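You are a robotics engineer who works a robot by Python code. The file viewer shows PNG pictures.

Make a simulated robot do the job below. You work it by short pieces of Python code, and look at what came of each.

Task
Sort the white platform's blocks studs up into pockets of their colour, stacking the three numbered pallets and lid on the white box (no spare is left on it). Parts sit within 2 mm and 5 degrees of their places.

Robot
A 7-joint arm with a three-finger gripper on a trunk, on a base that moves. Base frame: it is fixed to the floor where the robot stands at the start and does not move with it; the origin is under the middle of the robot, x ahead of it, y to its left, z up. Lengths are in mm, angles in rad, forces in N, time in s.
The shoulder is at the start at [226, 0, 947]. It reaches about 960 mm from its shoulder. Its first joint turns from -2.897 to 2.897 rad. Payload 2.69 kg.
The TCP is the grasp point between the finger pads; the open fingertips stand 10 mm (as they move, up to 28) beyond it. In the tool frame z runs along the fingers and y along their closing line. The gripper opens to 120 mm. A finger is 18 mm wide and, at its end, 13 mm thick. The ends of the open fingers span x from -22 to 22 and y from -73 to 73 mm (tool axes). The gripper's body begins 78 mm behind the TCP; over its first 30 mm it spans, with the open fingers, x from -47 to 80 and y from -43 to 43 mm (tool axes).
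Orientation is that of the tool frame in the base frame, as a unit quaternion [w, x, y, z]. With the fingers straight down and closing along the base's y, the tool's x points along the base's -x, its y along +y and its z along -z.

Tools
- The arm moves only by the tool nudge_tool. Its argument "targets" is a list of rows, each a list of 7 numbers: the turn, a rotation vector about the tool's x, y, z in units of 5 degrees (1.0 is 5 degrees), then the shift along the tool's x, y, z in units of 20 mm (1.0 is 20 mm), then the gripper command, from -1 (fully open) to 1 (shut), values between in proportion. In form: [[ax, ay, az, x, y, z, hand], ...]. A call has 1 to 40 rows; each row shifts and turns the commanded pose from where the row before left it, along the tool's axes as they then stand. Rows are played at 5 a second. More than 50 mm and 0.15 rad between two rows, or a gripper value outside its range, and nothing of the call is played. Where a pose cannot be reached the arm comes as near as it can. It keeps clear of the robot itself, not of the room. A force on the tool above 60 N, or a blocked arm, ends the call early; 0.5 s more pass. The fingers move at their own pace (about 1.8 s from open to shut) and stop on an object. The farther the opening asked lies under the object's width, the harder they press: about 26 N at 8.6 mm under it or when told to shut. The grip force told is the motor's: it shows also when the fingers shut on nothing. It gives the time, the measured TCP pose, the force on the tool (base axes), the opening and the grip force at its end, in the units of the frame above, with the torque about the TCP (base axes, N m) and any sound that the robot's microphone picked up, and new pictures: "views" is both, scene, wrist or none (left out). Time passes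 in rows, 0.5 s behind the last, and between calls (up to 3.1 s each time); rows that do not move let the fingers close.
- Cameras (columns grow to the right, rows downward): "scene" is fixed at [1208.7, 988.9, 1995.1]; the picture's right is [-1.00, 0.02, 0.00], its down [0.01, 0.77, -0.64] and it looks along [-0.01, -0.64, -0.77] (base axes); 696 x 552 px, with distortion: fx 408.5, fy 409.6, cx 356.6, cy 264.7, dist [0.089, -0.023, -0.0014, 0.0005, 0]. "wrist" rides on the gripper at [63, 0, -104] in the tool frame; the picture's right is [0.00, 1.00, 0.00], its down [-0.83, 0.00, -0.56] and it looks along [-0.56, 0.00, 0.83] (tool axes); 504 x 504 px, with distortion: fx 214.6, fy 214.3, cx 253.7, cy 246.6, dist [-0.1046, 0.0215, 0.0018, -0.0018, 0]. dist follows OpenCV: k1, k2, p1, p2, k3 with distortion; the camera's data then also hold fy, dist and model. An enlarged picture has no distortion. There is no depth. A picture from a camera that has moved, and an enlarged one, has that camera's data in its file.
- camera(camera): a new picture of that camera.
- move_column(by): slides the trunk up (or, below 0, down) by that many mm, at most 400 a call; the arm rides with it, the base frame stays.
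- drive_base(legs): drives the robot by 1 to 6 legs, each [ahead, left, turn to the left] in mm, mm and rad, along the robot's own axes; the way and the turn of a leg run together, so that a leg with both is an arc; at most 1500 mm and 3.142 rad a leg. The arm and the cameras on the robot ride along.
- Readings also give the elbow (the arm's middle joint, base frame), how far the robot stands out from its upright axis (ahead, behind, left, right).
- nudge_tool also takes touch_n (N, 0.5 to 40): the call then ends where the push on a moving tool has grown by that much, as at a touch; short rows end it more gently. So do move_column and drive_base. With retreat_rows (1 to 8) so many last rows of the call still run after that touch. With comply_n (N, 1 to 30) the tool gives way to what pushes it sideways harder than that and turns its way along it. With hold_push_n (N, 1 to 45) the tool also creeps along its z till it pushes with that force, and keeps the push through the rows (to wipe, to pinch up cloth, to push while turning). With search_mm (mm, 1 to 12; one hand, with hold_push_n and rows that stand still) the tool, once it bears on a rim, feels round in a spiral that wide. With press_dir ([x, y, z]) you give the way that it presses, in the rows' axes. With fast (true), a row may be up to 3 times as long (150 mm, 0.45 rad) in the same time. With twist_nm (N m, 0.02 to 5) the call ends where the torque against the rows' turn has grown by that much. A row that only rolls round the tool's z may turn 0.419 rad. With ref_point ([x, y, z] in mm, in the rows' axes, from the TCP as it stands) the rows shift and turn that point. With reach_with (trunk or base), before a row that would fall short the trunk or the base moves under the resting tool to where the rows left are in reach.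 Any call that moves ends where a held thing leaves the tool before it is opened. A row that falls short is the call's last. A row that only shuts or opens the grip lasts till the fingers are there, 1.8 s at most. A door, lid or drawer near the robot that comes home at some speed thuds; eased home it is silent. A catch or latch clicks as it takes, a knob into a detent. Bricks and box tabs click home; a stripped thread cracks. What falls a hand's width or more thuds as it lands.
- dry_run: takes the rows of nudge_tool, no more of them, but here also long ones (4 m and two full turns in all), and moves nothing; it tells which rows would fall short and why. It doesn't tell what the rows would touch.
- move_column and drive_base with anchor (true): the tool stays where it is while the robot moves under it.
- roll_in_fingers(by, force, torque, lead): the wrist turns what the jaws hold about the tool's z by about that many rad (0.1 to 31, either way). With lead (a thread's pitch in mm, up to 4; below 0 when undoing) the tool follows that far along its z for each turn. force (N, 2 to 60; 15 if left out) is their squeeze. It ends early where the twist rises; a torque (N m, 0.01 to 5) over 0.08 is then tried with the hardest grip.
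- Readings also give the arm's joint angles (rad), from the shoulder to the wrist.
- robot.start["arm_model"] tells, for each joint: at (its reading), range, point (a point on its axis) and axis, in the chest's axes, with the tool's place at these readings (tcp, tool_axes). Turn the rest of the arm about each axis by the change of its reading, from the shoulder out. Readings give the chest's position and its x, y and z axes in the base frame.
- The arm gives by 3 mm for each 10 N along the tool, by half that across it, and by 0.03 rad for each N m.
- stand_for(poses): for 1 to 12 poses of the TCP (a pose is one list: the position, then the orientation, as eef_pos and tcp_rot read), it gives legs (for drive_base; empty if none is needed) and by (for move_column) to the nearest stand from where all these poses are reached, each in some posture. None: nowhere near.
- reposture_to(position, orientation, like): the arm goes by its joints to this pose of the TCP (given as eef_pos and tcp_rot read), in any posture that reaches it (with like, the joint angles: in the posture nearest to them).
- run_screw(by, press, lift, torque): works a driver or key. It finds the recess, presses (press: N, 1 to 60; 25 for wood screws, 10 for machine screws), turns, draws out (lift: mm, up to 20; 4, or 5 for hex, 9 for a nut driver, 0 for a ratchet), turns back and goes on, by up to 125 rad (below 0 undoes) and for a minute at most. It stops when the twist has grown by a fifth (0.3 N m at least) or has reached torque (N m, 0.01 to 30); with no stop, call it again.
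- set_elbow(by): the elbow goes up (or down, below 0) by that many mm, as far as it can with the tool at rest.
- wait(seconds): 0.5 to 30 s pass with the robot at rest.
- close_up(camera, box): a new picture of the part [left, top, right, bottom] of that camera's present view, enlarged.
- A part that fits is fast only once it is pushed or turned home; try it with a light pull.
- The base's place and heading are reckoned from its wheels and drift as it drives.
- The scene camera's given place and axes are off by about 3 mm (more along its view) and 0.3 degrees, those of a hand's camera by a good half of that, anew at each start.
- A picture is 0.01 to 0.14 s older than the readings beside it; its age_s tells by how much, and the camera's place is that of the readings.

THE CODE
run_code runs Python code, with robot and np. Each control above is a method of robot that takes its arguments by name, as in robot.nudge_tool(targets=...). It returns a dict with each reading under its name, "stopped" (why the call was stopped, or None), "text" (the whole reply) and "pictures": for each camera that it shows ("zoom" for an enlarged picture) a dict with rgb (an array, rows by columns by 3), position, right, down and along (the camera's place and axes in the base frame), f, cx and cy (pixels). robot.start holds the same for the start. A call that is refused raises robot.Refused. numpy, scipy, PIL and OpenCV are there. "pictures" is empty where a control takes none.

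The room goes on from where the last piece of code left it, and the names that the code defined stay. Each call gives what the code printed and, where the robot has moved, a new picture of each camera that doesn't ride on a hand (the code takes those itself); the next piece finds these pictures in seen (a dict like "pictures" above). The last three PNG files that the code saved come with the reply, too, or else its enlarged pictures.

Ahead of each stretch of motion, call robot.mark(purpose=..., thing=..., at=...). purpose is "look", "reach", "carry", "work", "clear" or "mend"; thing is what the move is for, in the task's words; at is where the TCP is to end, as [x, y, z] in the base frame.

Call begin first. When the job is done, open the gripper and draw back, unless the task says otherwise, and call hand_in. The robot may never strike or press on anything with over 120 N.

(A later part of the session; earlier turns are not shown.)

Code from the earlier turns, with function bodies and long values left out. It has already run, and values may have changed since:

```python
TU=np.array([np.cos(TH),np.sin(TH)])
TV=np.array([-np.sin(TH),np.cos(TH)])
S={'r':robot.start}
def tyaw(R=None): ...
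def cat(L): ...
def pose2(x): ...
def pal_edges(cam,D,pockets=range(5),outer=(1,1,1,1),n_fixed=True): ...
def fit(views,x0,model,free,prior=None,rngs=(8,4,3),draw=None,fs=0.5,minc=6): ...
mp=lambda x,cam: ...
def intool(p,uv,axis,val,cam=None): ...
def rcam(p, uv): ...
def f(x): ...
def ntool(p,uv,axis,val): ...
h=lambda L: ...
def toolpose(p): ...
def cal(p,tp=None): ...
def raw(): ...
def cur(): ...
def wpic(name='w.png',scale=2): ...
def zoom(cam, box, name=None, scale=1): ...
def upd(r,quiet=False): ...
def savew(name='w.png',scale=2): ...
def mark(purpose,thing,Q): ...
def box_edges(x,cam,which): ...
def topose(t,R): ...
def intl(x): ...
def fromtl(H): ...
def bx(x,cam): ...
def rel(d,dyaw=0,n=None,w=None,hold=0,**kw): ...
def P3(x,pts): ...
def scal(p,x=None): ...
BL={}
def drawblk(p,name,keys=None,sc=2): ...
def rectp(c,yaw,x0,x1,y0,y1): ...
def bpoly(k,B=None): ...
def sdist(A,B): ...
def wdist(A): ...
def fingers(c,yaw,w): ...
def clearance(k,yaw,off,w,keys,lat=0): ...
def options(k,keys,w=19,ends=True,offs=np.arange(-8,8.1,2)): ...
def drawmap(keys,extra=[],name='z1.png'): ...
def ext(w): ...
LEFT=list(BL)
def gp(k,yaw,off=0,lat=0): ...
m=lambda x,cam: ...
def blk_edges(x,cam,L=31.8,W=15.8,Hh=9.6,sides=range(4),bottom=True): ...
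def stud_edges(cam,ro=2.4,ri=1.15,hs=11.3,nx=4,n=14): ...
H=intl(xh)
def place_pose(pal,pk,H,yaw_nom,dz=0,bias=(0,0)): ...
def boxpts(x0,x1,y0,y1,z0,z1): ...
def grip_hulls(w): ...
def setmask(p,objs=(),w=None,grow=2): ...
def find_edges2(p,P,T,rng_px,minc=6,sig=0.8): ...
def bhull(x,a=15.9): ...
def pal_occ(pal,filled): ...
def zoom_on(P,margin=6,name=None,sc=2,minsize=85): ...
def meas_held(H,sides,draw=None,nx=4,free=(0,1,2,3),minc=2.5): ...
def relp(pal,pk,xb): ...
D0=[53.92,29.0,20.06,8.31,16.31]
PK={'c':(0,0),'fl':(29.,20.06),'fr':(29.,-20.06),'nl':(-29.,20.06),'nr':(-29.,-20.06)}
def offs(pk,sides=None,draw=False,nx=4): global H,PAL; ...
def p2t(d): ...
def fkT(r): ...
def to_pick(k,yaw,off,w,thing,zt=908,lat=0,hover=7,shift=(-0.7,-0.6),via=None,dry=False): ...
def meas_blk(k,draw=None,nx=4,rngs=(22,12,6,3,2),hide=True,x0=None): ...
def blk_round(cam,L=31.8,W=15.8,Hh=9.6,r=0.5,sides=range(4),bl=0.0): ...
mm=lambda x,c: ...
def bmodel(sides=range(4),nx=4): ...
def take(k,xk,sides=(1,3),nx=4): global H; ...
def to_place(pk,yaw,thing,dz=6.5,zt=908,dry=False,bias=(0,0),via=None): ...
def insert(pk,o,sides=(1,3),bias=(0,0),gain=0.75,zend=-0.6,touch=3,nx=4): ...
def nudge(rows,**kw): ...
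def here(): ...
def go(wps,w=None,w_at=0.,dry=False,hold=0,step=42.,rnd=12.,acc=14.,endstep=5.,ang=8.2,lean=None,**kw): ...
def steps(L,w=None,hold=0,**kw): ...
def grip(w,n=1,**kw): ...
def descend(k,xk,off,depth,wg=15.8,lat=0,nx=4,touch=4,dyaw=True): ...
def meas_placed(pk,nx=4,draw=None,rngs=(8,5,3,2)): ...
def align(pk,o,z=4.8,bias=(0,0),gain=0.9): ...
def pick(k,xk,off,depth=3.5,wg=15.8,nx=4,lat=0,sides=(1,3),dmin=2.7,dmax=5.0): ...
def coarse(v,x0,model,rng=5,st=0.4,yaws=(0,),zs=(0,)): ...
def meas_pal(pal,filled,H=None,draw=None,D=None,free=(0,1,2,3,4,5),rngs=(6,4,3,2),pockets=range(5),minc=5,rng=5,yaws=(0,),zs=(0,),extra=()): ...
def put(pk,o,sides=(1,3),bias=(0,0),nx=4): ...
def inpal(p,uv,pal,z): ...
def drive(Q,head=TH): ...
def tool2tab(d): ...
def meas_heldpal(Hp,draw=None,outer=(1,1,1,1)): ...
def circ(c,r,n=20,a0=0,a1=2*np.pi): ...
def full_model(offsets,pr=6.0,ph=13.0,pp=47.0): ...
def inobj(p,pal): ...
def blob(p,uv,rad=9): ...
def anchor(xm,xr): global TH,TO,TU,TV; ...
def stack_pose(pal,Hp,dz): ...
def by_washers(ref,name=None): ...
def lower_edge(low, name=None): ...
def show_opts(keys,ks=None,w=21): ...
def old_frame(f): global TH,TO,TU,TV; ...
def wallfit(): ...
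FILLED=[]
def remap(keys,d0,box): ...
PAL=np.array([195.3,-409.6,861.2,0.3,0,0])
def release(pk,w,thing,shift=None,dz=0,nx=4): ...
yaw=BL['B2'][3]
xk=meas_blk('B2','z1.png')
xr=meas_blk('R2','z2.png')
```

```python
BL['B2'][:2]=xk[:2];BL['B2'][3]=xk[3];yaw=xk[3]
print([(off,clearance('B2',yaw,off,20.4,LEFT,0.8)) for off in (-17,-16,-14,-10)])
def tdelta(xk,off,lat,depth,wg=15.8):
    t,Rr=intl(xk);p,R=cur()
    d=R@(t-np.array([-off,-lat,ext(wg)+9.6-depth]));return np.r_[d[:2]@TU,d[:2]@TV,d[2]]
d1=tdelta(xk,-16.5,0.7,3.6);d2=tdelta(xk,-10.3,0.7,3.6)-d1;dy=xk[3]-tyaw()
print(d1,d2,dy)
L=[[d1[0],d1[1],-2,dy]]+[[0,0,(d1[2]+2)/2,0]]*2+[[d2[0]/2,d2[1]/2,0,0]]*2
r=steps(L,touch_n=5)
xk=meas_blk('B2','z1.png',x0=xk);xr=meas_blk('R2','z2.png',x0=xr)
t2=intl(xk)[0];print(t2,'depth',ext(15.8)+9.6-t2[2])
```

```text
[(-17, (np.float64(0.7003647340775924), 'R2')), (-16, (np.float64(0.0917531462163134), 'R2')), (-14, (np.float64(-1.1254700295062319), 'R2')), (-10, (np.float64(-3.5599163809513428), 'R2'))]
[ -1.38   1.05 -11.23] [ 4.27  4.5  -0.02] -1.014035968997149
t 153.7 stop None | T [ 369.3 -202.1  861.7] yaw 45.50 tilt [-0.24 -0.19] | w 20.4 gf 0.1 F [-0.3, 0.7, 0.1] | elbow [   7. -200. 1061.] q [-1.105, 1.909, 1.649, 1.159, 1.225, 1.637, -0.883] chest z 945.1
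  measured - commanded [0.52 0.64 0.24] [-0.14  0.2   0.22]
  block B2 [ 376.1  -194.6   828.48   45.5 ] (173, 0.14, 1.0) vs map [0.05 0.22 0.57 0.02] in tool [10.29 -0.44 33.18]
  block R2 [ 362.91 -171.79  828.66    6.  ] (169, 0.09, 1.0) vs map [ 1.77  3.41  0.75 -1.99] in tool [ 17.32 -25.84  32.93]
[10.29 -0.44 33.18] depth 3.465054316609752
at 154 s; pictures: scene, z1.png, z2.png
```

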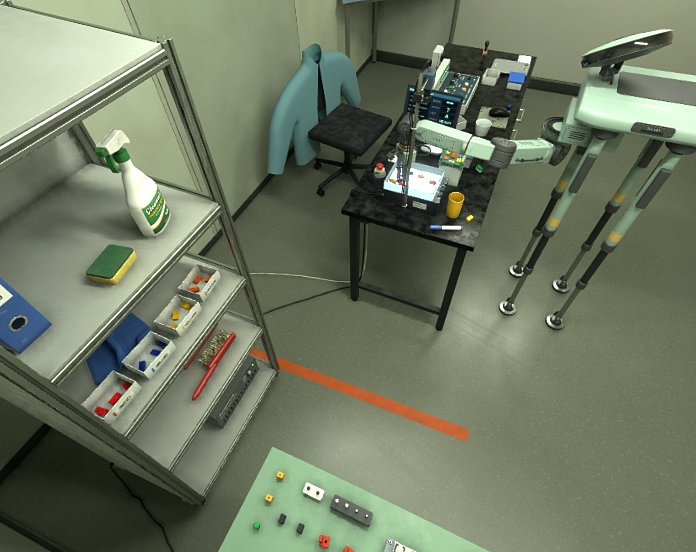

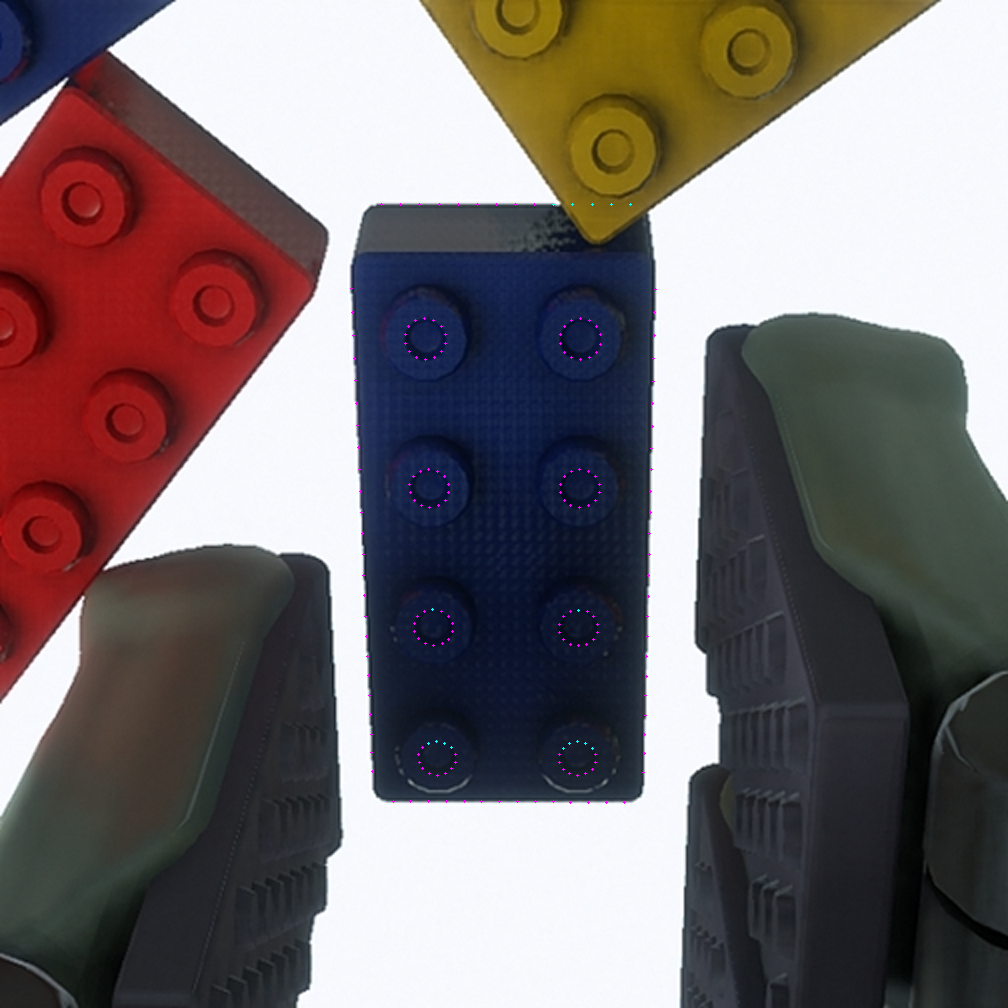

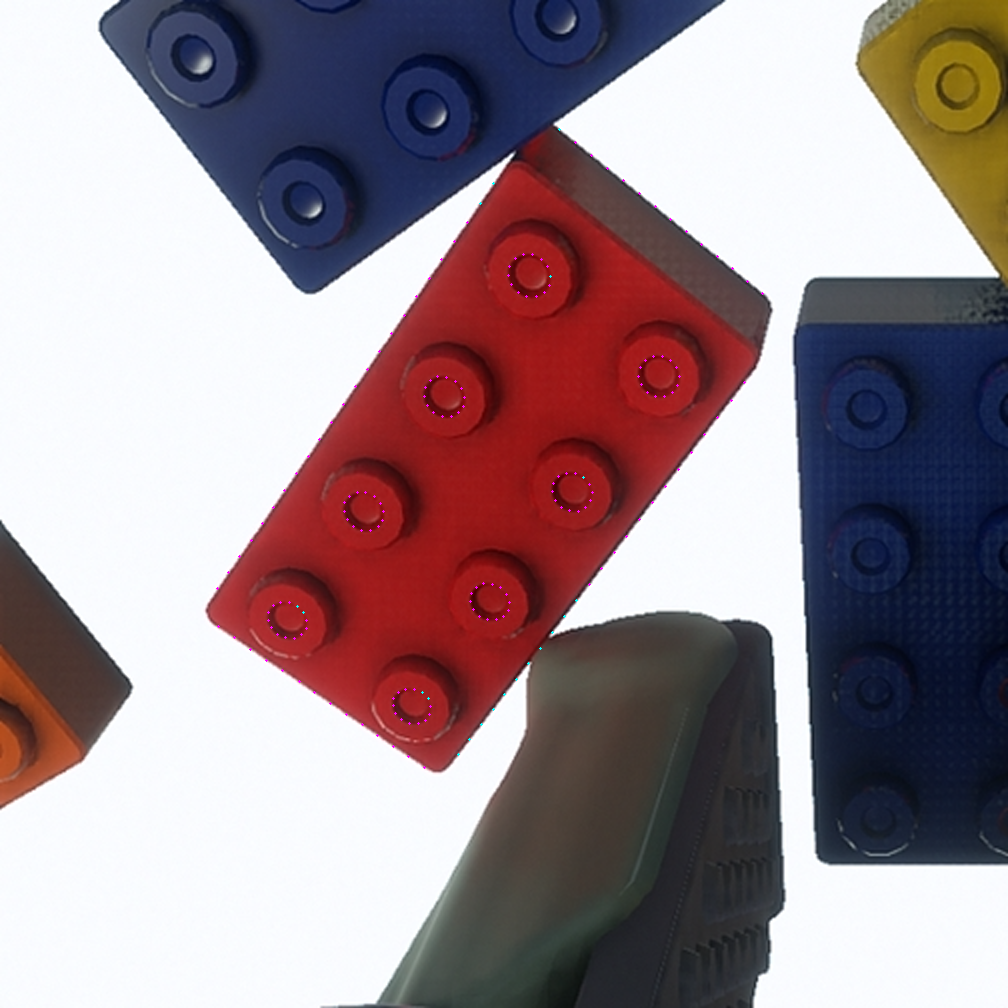

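```python
BL['R2'][:2]=xr[:2];BL['R2'][3]=xr[3]
grip(10.5);take('B2',xk,(1,3),4)
for k in ('B3','Y2'):
    x=meas_blk(k,None);BL[k][:2]=x[:2];BL[k][3]=x[3]
```

```text
t 154.9 stop None | T [ 369.4 -202.2  861.4] yaw 45.50 tilt [-0.2  -0.12] | w 16.1 gf 14.9 F [0.1, 0.3, -0.1] | elbow [   7. -200. 1061.] q [-1.105, 1.908, 1.649, 1.159, 1.225, 1.637, -0.883] chest z 945.1
  measured - commanded [ 0.43  0.39 -0.17] [-0.03  0.1   0.14]
  held [10.24 -0.12 32.77] yaw in tool -0.08 (131, 0.13, 1.0) free tilt [ 0.09 -0.08] depth 3.90
  block B3 [ 381.58 -154.91  828.57  -12.09] (168, 0.07, 1.0) vs map [ 0.18  0.57  0.66 -0.07] in tool [ 42.39 -24.41  32.63]
  block Y2 [ 407.43 -181.08  828.4    -8.84] (188, 0.13, 0.99) vs map [0.01 0.21 0.49 0.02] in tool [41.85 12.36 32.82]
at 155 s; pictures: scene, z1.png
```

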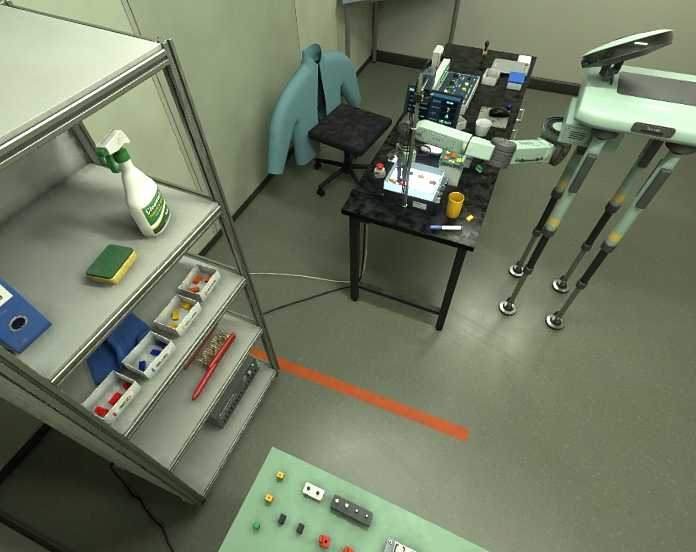

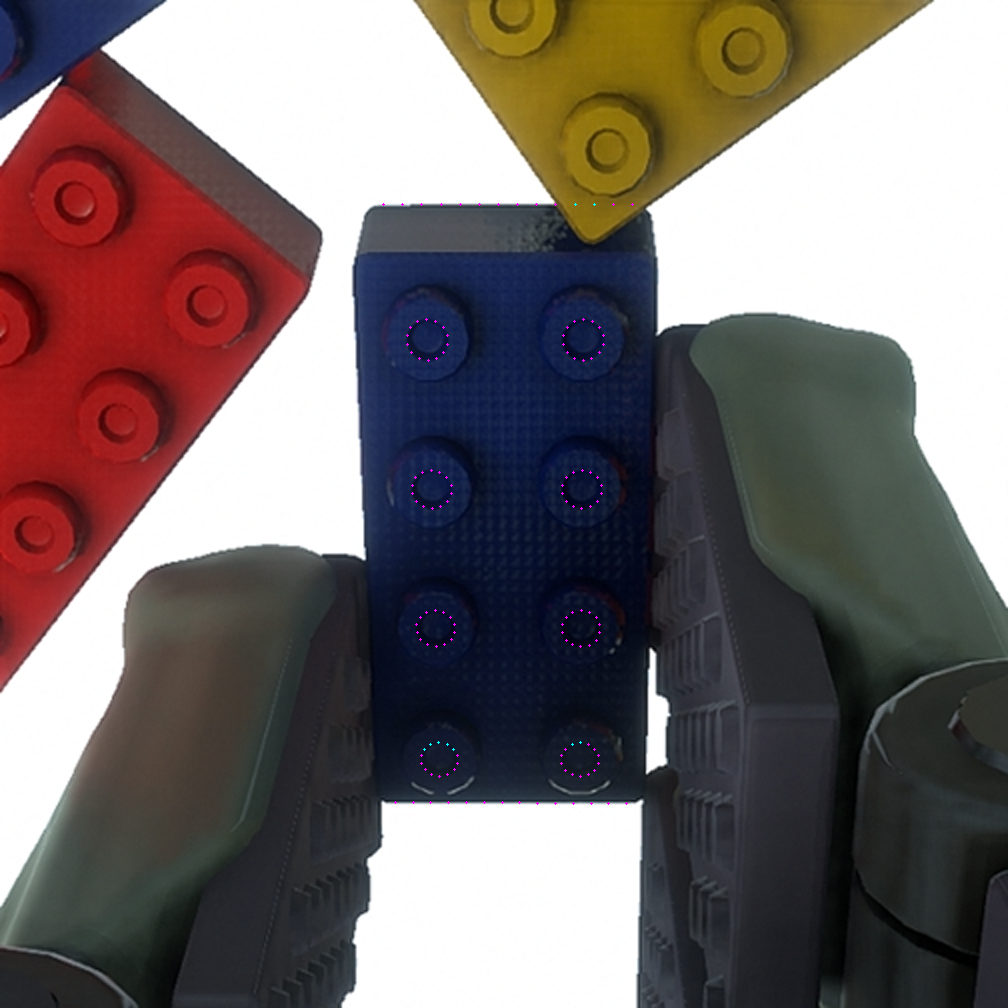

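```python
PAL[:]=[195.5,-409.3,861.2,0.3,0,0]
r=to_place('nr',90,'blue block',dz=9,bias=(-0.1,0.2))
o=offs('nr',(1,3),True)
print(meas_placed('fr'),meas_placed('c'))
```

```text
t 157.9 stop None | T [ 165.9 -438.6  901.3] yaw 90.27 tilt [-0.12 -0.13] | w 16.1 gf 15.0 F [0.6, 0.3, 0.0] | elbow [ -70. -170. 1086.] q [-1.354, 1.929, 1.189, 2.157, 1.059, 1.667, -2.51] chest z 946.2
  measured - commanded [-0.75  0.98 -1.63] [-0.13  0.12  0.05]
  held [10.32 -0.11 32.44] moved [ 0.07  0.01 -0.33] (132, 0.16, 0.99)
  pallet [ 197.54 -409.74  861.16    0.43    0.29    0.21] (151, 0.11, 1.0)  OFFSET [-3.01  1.71  7.6  -0.09]
(array([-0.19, -0.32,  0.  ,  0.17]), (109, 0.21, 1.0)) (array([-0.16,  0.43, -0.  , -0.05]), (112, 0.17, 1.0))
at 158 s; pictures: scene, z1.png, z2.png
```

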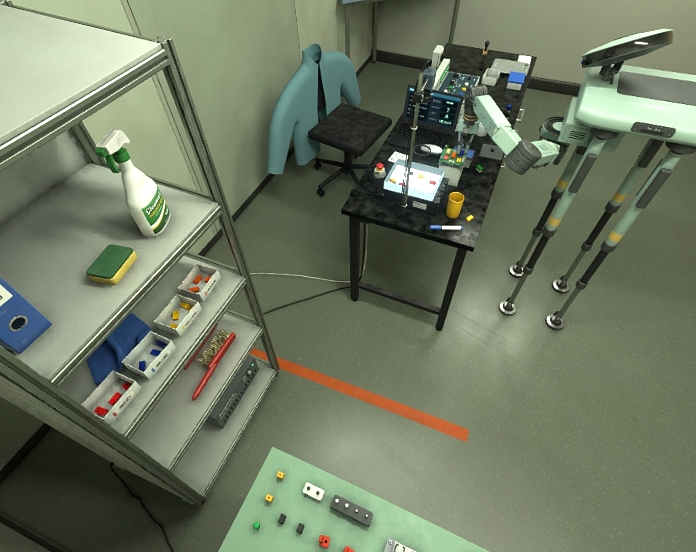

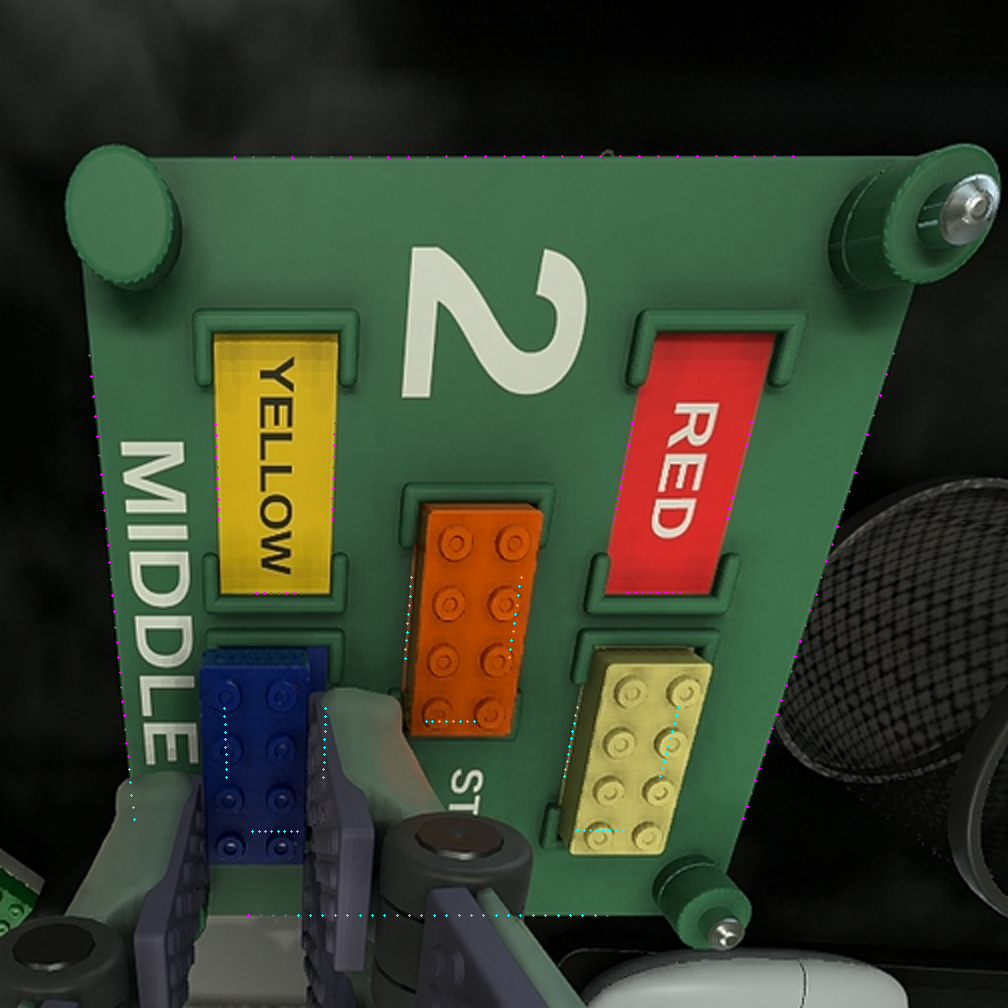

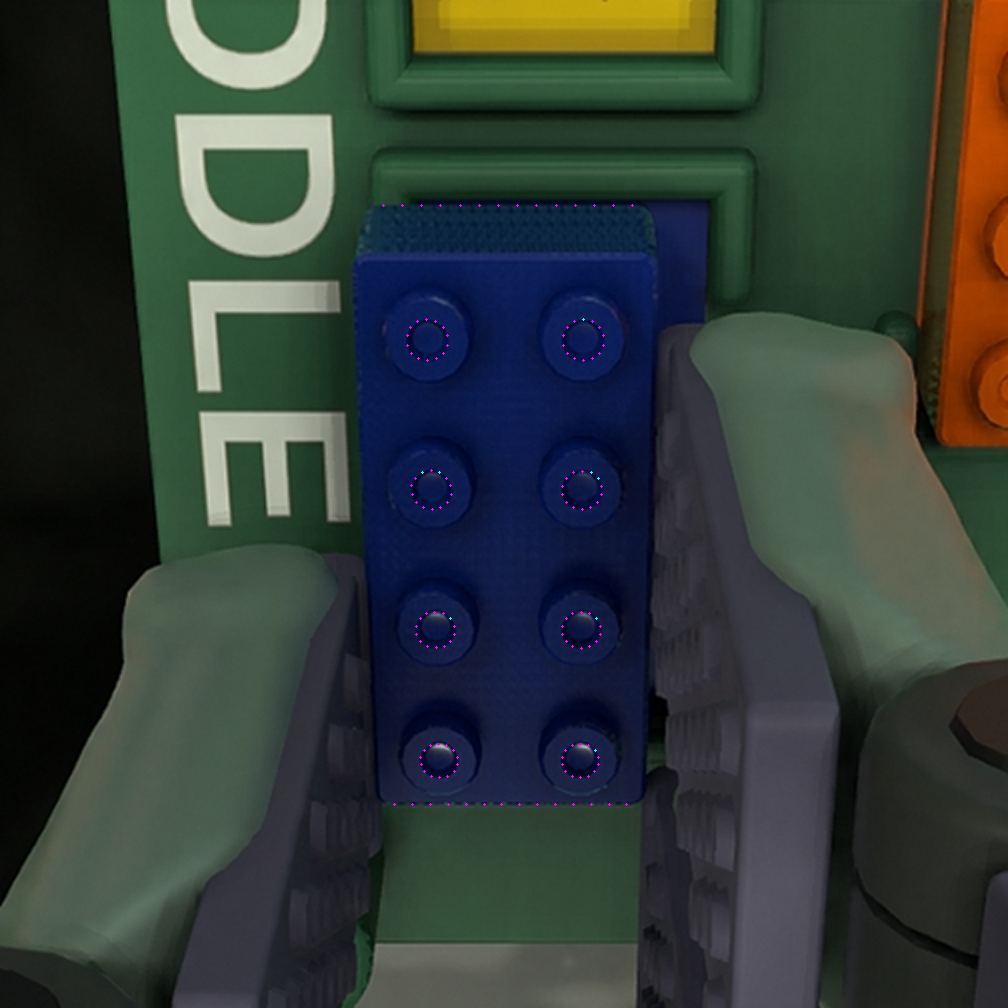

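```python
o=put('nr',o,sides=(1,3),bias=(-0.15,0.1))
print(o,S['r']['stopped'])
```

```text
t 158.6 stop None | T [ 169.6 -439.3  899.9] yaw 90.25 tilt [-0.13 -0.13] | w 16.1 gf 15.3 F [-0.3, -0.2, 0.4] | elbow [ -69. -168. 1085.] q [-1.346, 1.93, 1.196, 2.15, 1.065, 1.663, -2.508] chest z 946.2
  measured - commanded [1.   1.19 0.25] [-0.09  0.09  0.02]
  pallet [ 198.22 -409.62  861.09    0.44    0.3     0.22] (152, 0.11, 1.0)  OFFSET [-0.    0.88  6.28 -0.11]
  asked [ 2.15 -1.19] -2.7958361576852306 got [ 3.01 -0.82 -1.31 -0.02]
t 159.7 stop None | T [ 169.1 -439.3  894.3] yaw 90.26 tilt [-0.08 -0.12] | w 16.1 gf 14.7 F [-0.2, 0.3, 0.5] | elbow [ -69. -170. 1084.] q [-1.346, 1.925, 1.208, 2.159, 1.073, 1.655, -2.512] chest z 946.2
  measured - commanded [0.24 1.14 0.6 ] [-0.05  0.02  0.03]
  held [10.36 -0.1  32.32] moved [ 0.05  0.01 -0.12] (131, 0.19, 1.0)
  pallet [ 197.6  -409.47  861.      0.39    0.27    0.18] (152, 0.12, 1.0)  OFFSET [ 0.16  0.71  0.85 -0.05]
  asked [-0.06 -0.35] -6.08499565947998 got [ 0.16 -0.17 -5.43  0.06]
[ 0.16  0.71  0.85 -0.05] None
at 160 s; pictures: scene, z1.png, z2.png
```

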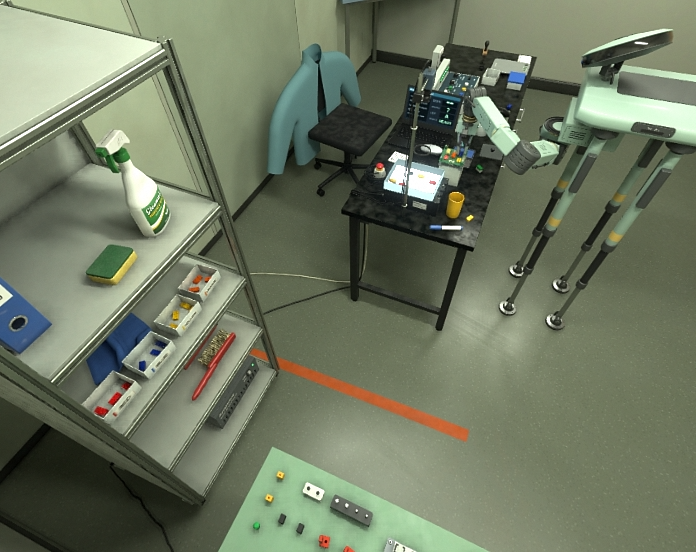

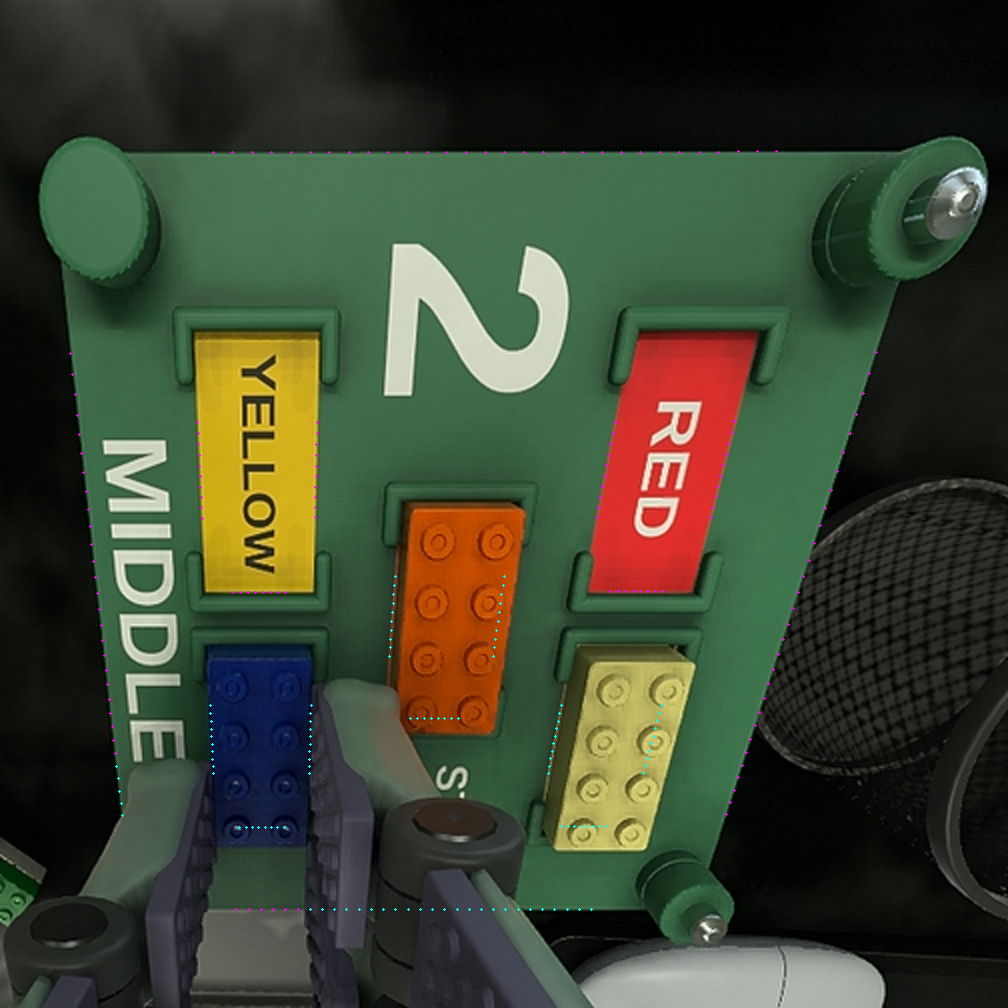

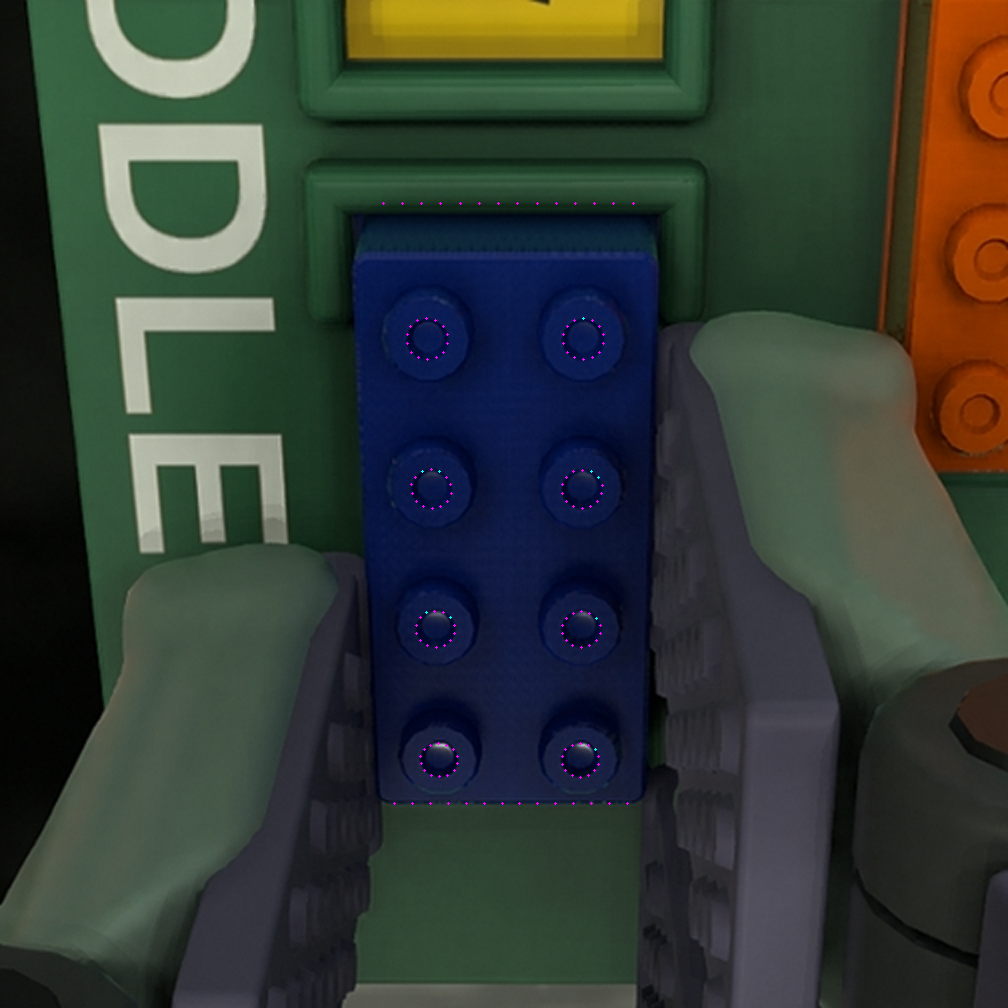

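```python
release('nr',19.2,'blue block',shift=(-0.5,-0.3))
```

```text
t 160.4 stop None | T [ 168.6 -439.8  893.9] yaw 90.29 tilt [-0.08 -0.15] | w 19.4 gf 0.1 F [-0.4, 0.3, 0.7] | elbow [ -69. -170. 1084.] q [-1.347, 1.925, 1.208, 2.162, 1.073, 1.653, -2.513] chest z 946.2
  measured - commanded [0.23 0.61 0.08] [-0.07  0.01  0.04]
   fr [-0.07 -0.24  0.    0.2 ] (107, 0.27, 0.97)
   c [ 0.51  0.38  0.   -0.  ] (102, 0.2, 1.0)
   nr [ 0.1   0.45 -0.   -0.07] (101, 0.21, 0.97)
at 160 s; pictures: scene, z2.png
```

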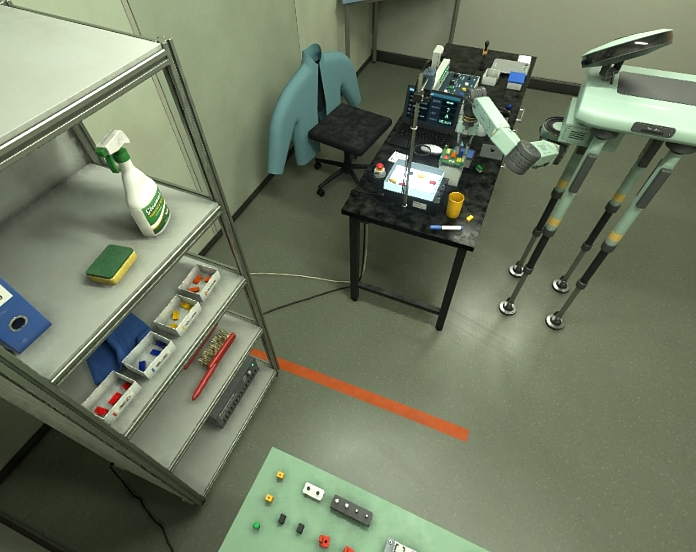

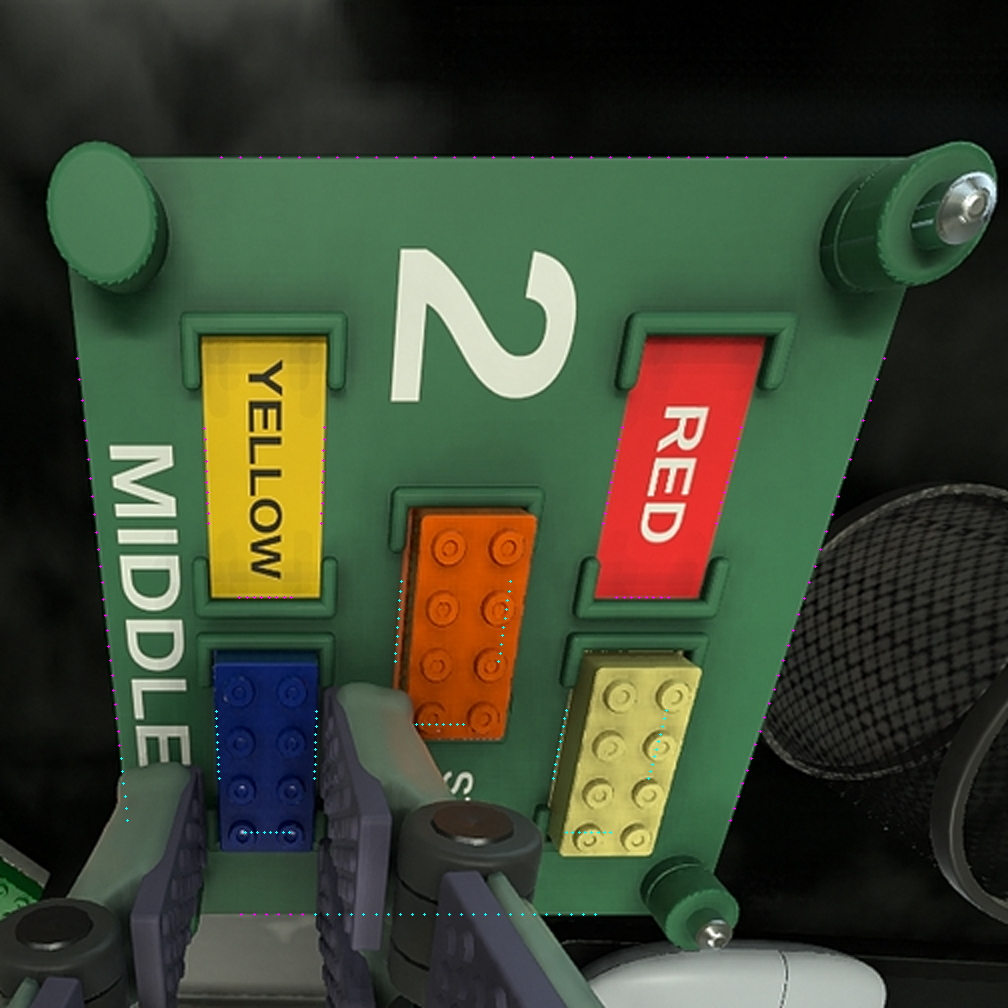

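```python
yaw=BL['Y1'][3]
print(clearance('Y1',yaw,1,25,LEFT,0))
r=to_pick('Y1',yaw,1,25,'yellow block',hover=8)
xk=meas_blk('Y1','z1.png')
xk,ok=pick('Y1',xk,1,depth=3.5)
print(ok)
```

```text
(np.float64(14.99794587677683), 'G')
t 164.1 stop None | T [ 300.  -257.3  872.2] yaw -3.40 tilt [0.03 0.25] | w 25.4 gf 0.1 F [0.1, -0.3, -0.8] | elbow [ -43. -164. 1039.] q [-1.285, 1.819, 1.401, 1.566, 1.323, 1.738, -0.298] chest z 945.3
  measured - commanded [-0.59 -1.69 -0.86] [ 0.25 -0.03  0.09]
  block Y1 [ 299.53 -254.63  828.28   -3.37] (175, 0.11, 1.0) vs map [-0.78  0.35  0.38  0.11] in tool [-0.59 -2.48 43.97]
t 165.2 stop None | T [ 302.1 -255.   862.7] yaw -3.38 tilt [0.11 0.11] | w 25.4 gf 0.1 F [-0.6, 0.6, -0.5] | elbow [ -43. -161. 1038.] q [-1.286, 1.805, 1.414, 1.569, 1.337, 1.724, -0.295] chest z 945.3
  measured - commanded [ 1.14 -1.37  0.69] [ 0.04 -0.1   0.07]
  block Y1 [ 300.2  -254.67  829.29   -3.4 ] (172, 0.14, 0.99) vs map [-0.11  0.3   1.39  0.09] in tool [-1.96 -0.15 33.43]
  asked [  0.54   2.5  -10.82] error in tool [-0.96 -0.15  0.28] depth 3.22
t 166.0 stop None | T [ 300.8 -254.7  861.6] yaw -3.38 tilt [0.05 0.14] | w 15.8 gf 11.9 F [0.8, 0.5, 1.2] | elbow [ -46. -162. 1034.] q [-1.288, 1.805, 1.414, 1.574, 1.337, 1.724, -0.298] chest z 945.3
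  measured - commanded [-0.51 -0.67 -0.63] [ 0.05 -0.02  0.05]
  held [-1.08 -0.09 33.52] yaw in tool 0.45 (128, 0.13, 0.99) free tilt [-0.12 -0.14] depth 3.13
True
at 166 s; pictures: scene, z1.png
```

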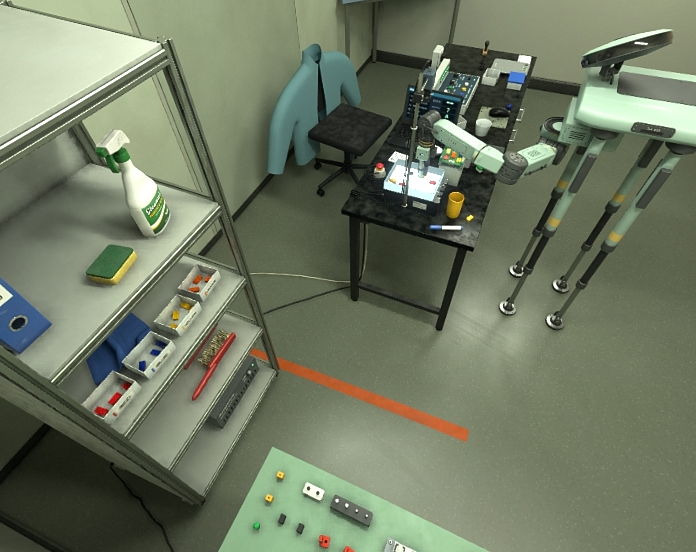

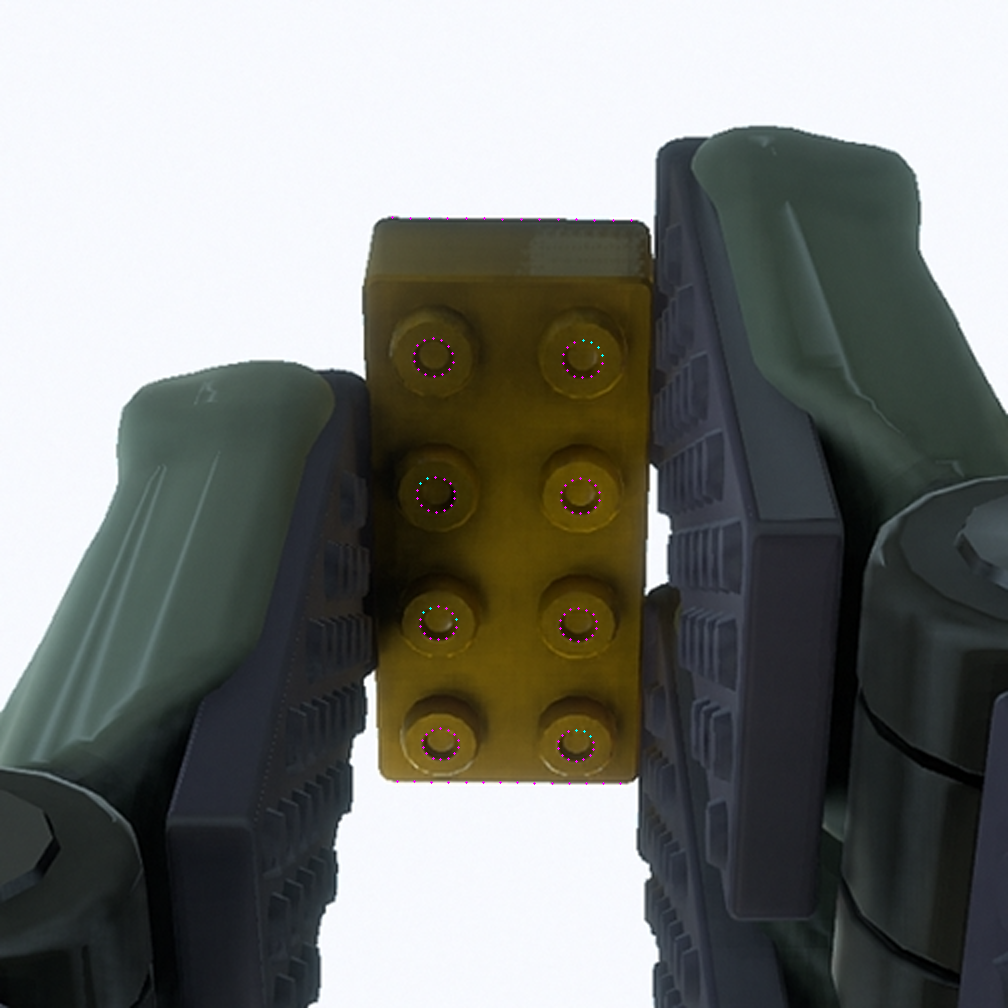

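```python
PAL[:]=[197.5,-409.8,861.2,0.35,0,0]
r=to_place('nl',90,'yellow block',dz=9,bias=(-0.1,0))
o=offs('nl',(1,3),True)
print([meas_placed(k) for k in FILLED])
```

```text
t 169.9 stop None | T [ 167.5 -388.3  903.9] yaw 90.56 tilt [-0.23 -0.22] | w 15.8 gf 13.1 F [0.5, 0.4, 0.3] | elbow [-104. -160. 1077.] q [-1.461, 1.916, 1.189, 2.112, 1.072, 1.695, -2.368] chest z 943.3
  measured - commanded [-0.83  0.52  0.14] [-0.22  0.23 -0.24]
  held [-0.99 -0.1  33.31] moved [ 0.09 -0.01 -0.21] (137, 0.17, 0.99)
  pallet [ 196.87 -410.09  860.98    0.04    0.      1.14] (53, 0.14, 0.98)  OFFSET [-0.66  0.5   9.19  0.12]
[(array([ 0.,  0., -0.,  0.]), (0, nan, nan)), (array([0., 0., 0., 0.]), (0, nan, nan)), (array([0.57, 0.52, 0.01, 0.05]), (55, 0.34, 0.91))]
at 170 s; pictures: scene, z1.png, z2.png
```

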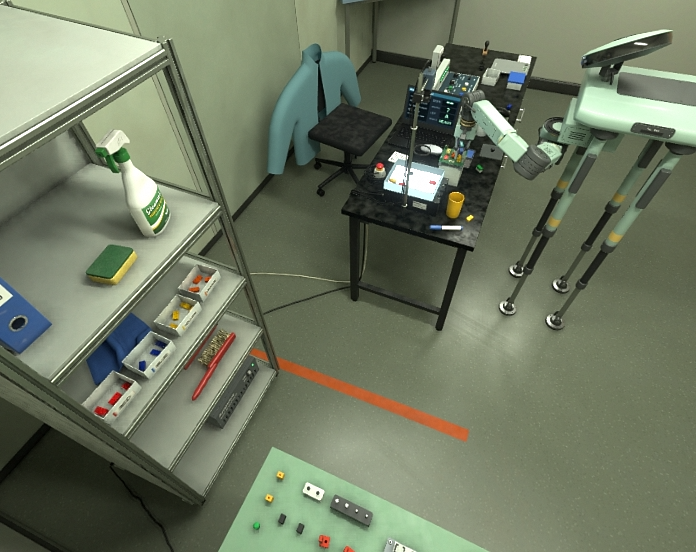

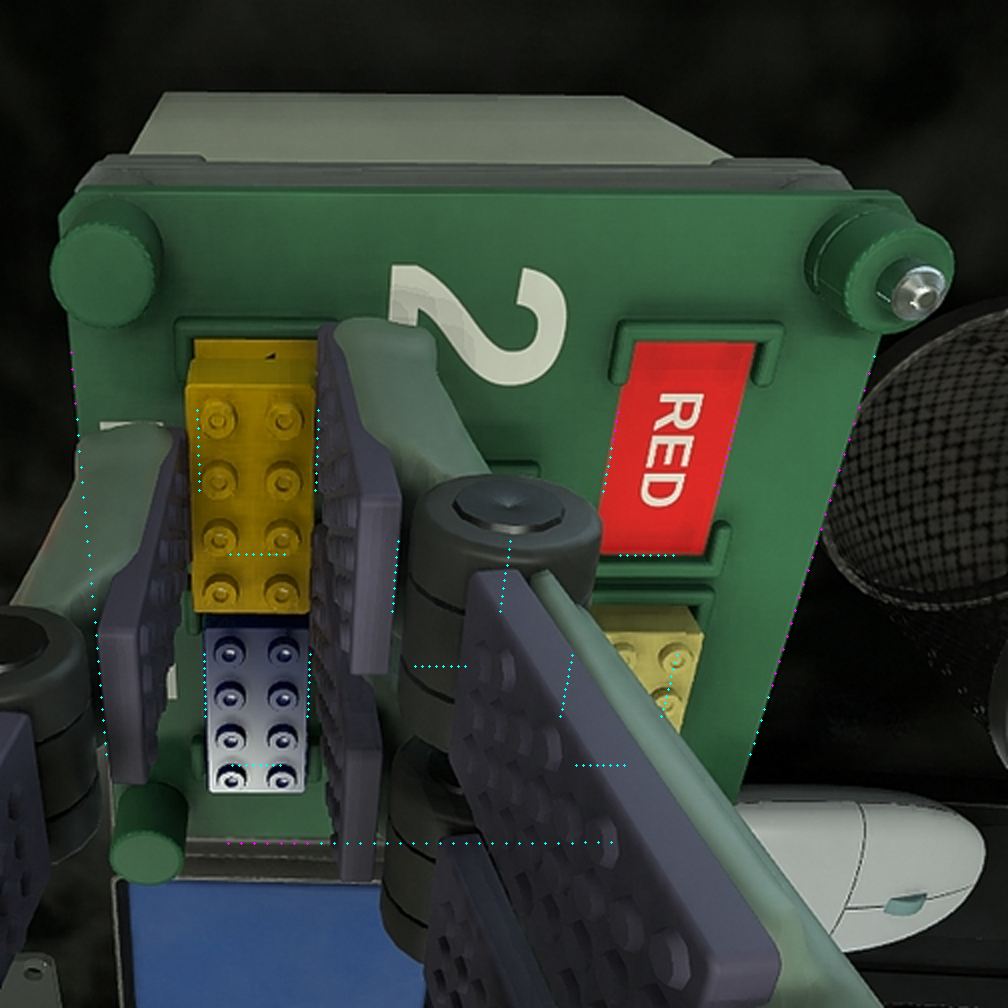

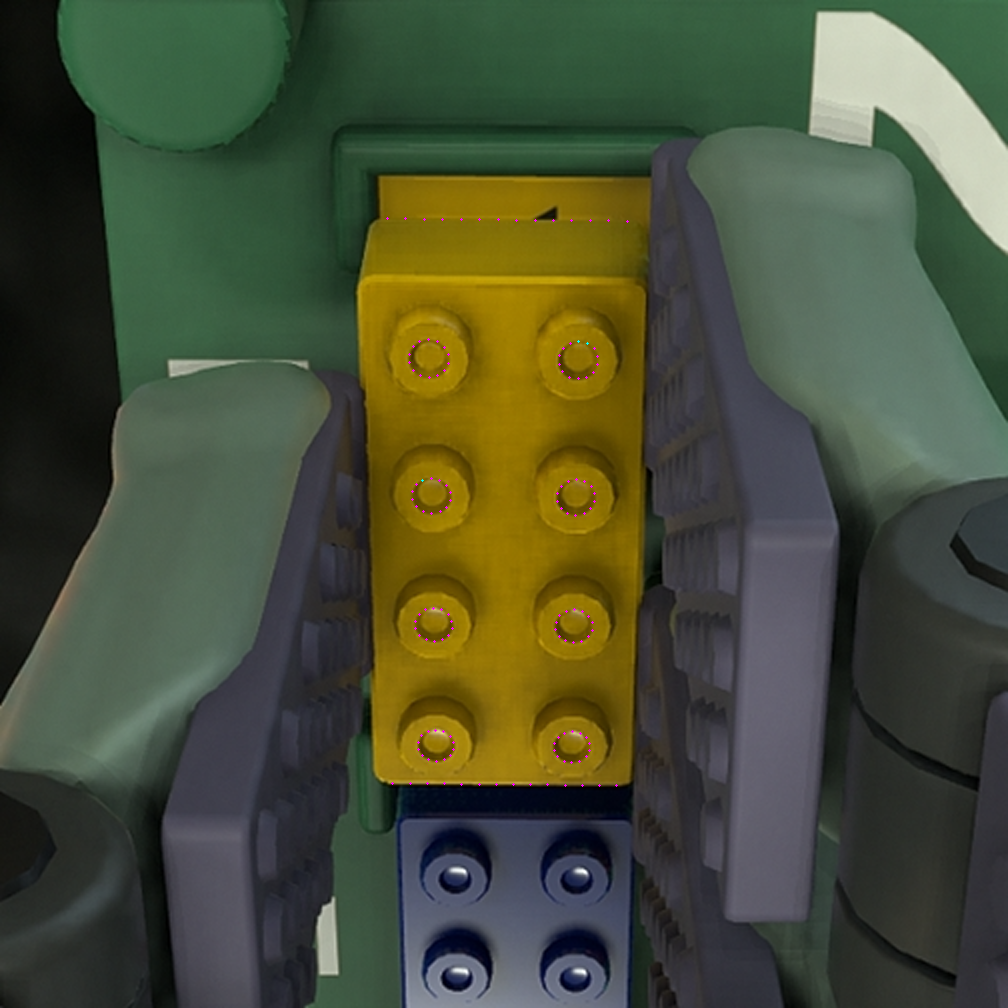

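```python
def pal_edges2(cam,pockets=range(5),studs={},posts=True,pr=6.0,ph=13.0):
    o=[pal_edges(cam,D0,pockets)]
    hw=D0[0]
    def sg(A,B,n):
        A=np.array(A,float);B=np.array(B,float);return A+np.linspace(0,1,n)[:,None]*(B-A),np.tile((B-A)/np.linalg.norm(B-A),(n,1))
    for s,ax in [(1,0),(-1,0),(1,1),(-1,1)]:
        if s*cam[ax]>60: o.append(sg((s*hw,-34,-4),(s*hw,34,-4),30) if ax==0 else sg((-34,s*hw,-4),(34,s*hw,-4),30))
    if posts:
        for sx in(-1,1):
            for sy in(-1,1): o.append(circ((47*sx,47*sy,ph),pr,16))
    for k,d in studs.items():
        n=2 if d[2:]==(2,) else 4
        for i in range(n):
            for j in(-1,1): o.append(circ((PK[k][0]+d[0]+4*j,PK[k][1]+d[1]+(i-(n-1)/2)*8,11.36),1.06,8))
    return cat(o)
v=zoom_on(P3(PAL,boxpts(-54,54,-54,54,0,0)),10)
x0=np.r_[PAL[:4],0,0]
for posts in (False,True):
    setmask(v,[bhull(fromtl(H))]+(pal_occ(x0,[]) if not posts else []))
    x,q=fit([v],x0,lambda x,c:pal_edges2(c,(1,2,3),{},posts),range(6),prior={0:5,1:5,2:5,4:0.25,5:0.25},rngs=(5,3,2),draw='z1.png' if posts else 'z2.png',minc=4)
    print(x,q,relp(x,'nl',fromtl(H)))
    P_=PAL.copy();PAL[:]=x;print(meas_placed('nr'));PAL[:]=P_
```

```text
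[ 196.9  -410.55  860.75    0.17    0.12    0.83] (83, 0.08, 0.99) [-0.61  1.06  9.47 -0.01]
(array([ 0.05, -0.41, -0.  , -0.38]), (35, 0.32, 0.83))
[ 196.87 -410.58  860.64    0.2    -0.03    0.71] (95, 0.09, 0.98) [-0.54  1.09  9.7  -0.04]
(array([ 0.35, -0.51,  0.  , -0.99]), (44, 0.46, 0.8))
at 170 s; pictures: z2.png, z1.png
```

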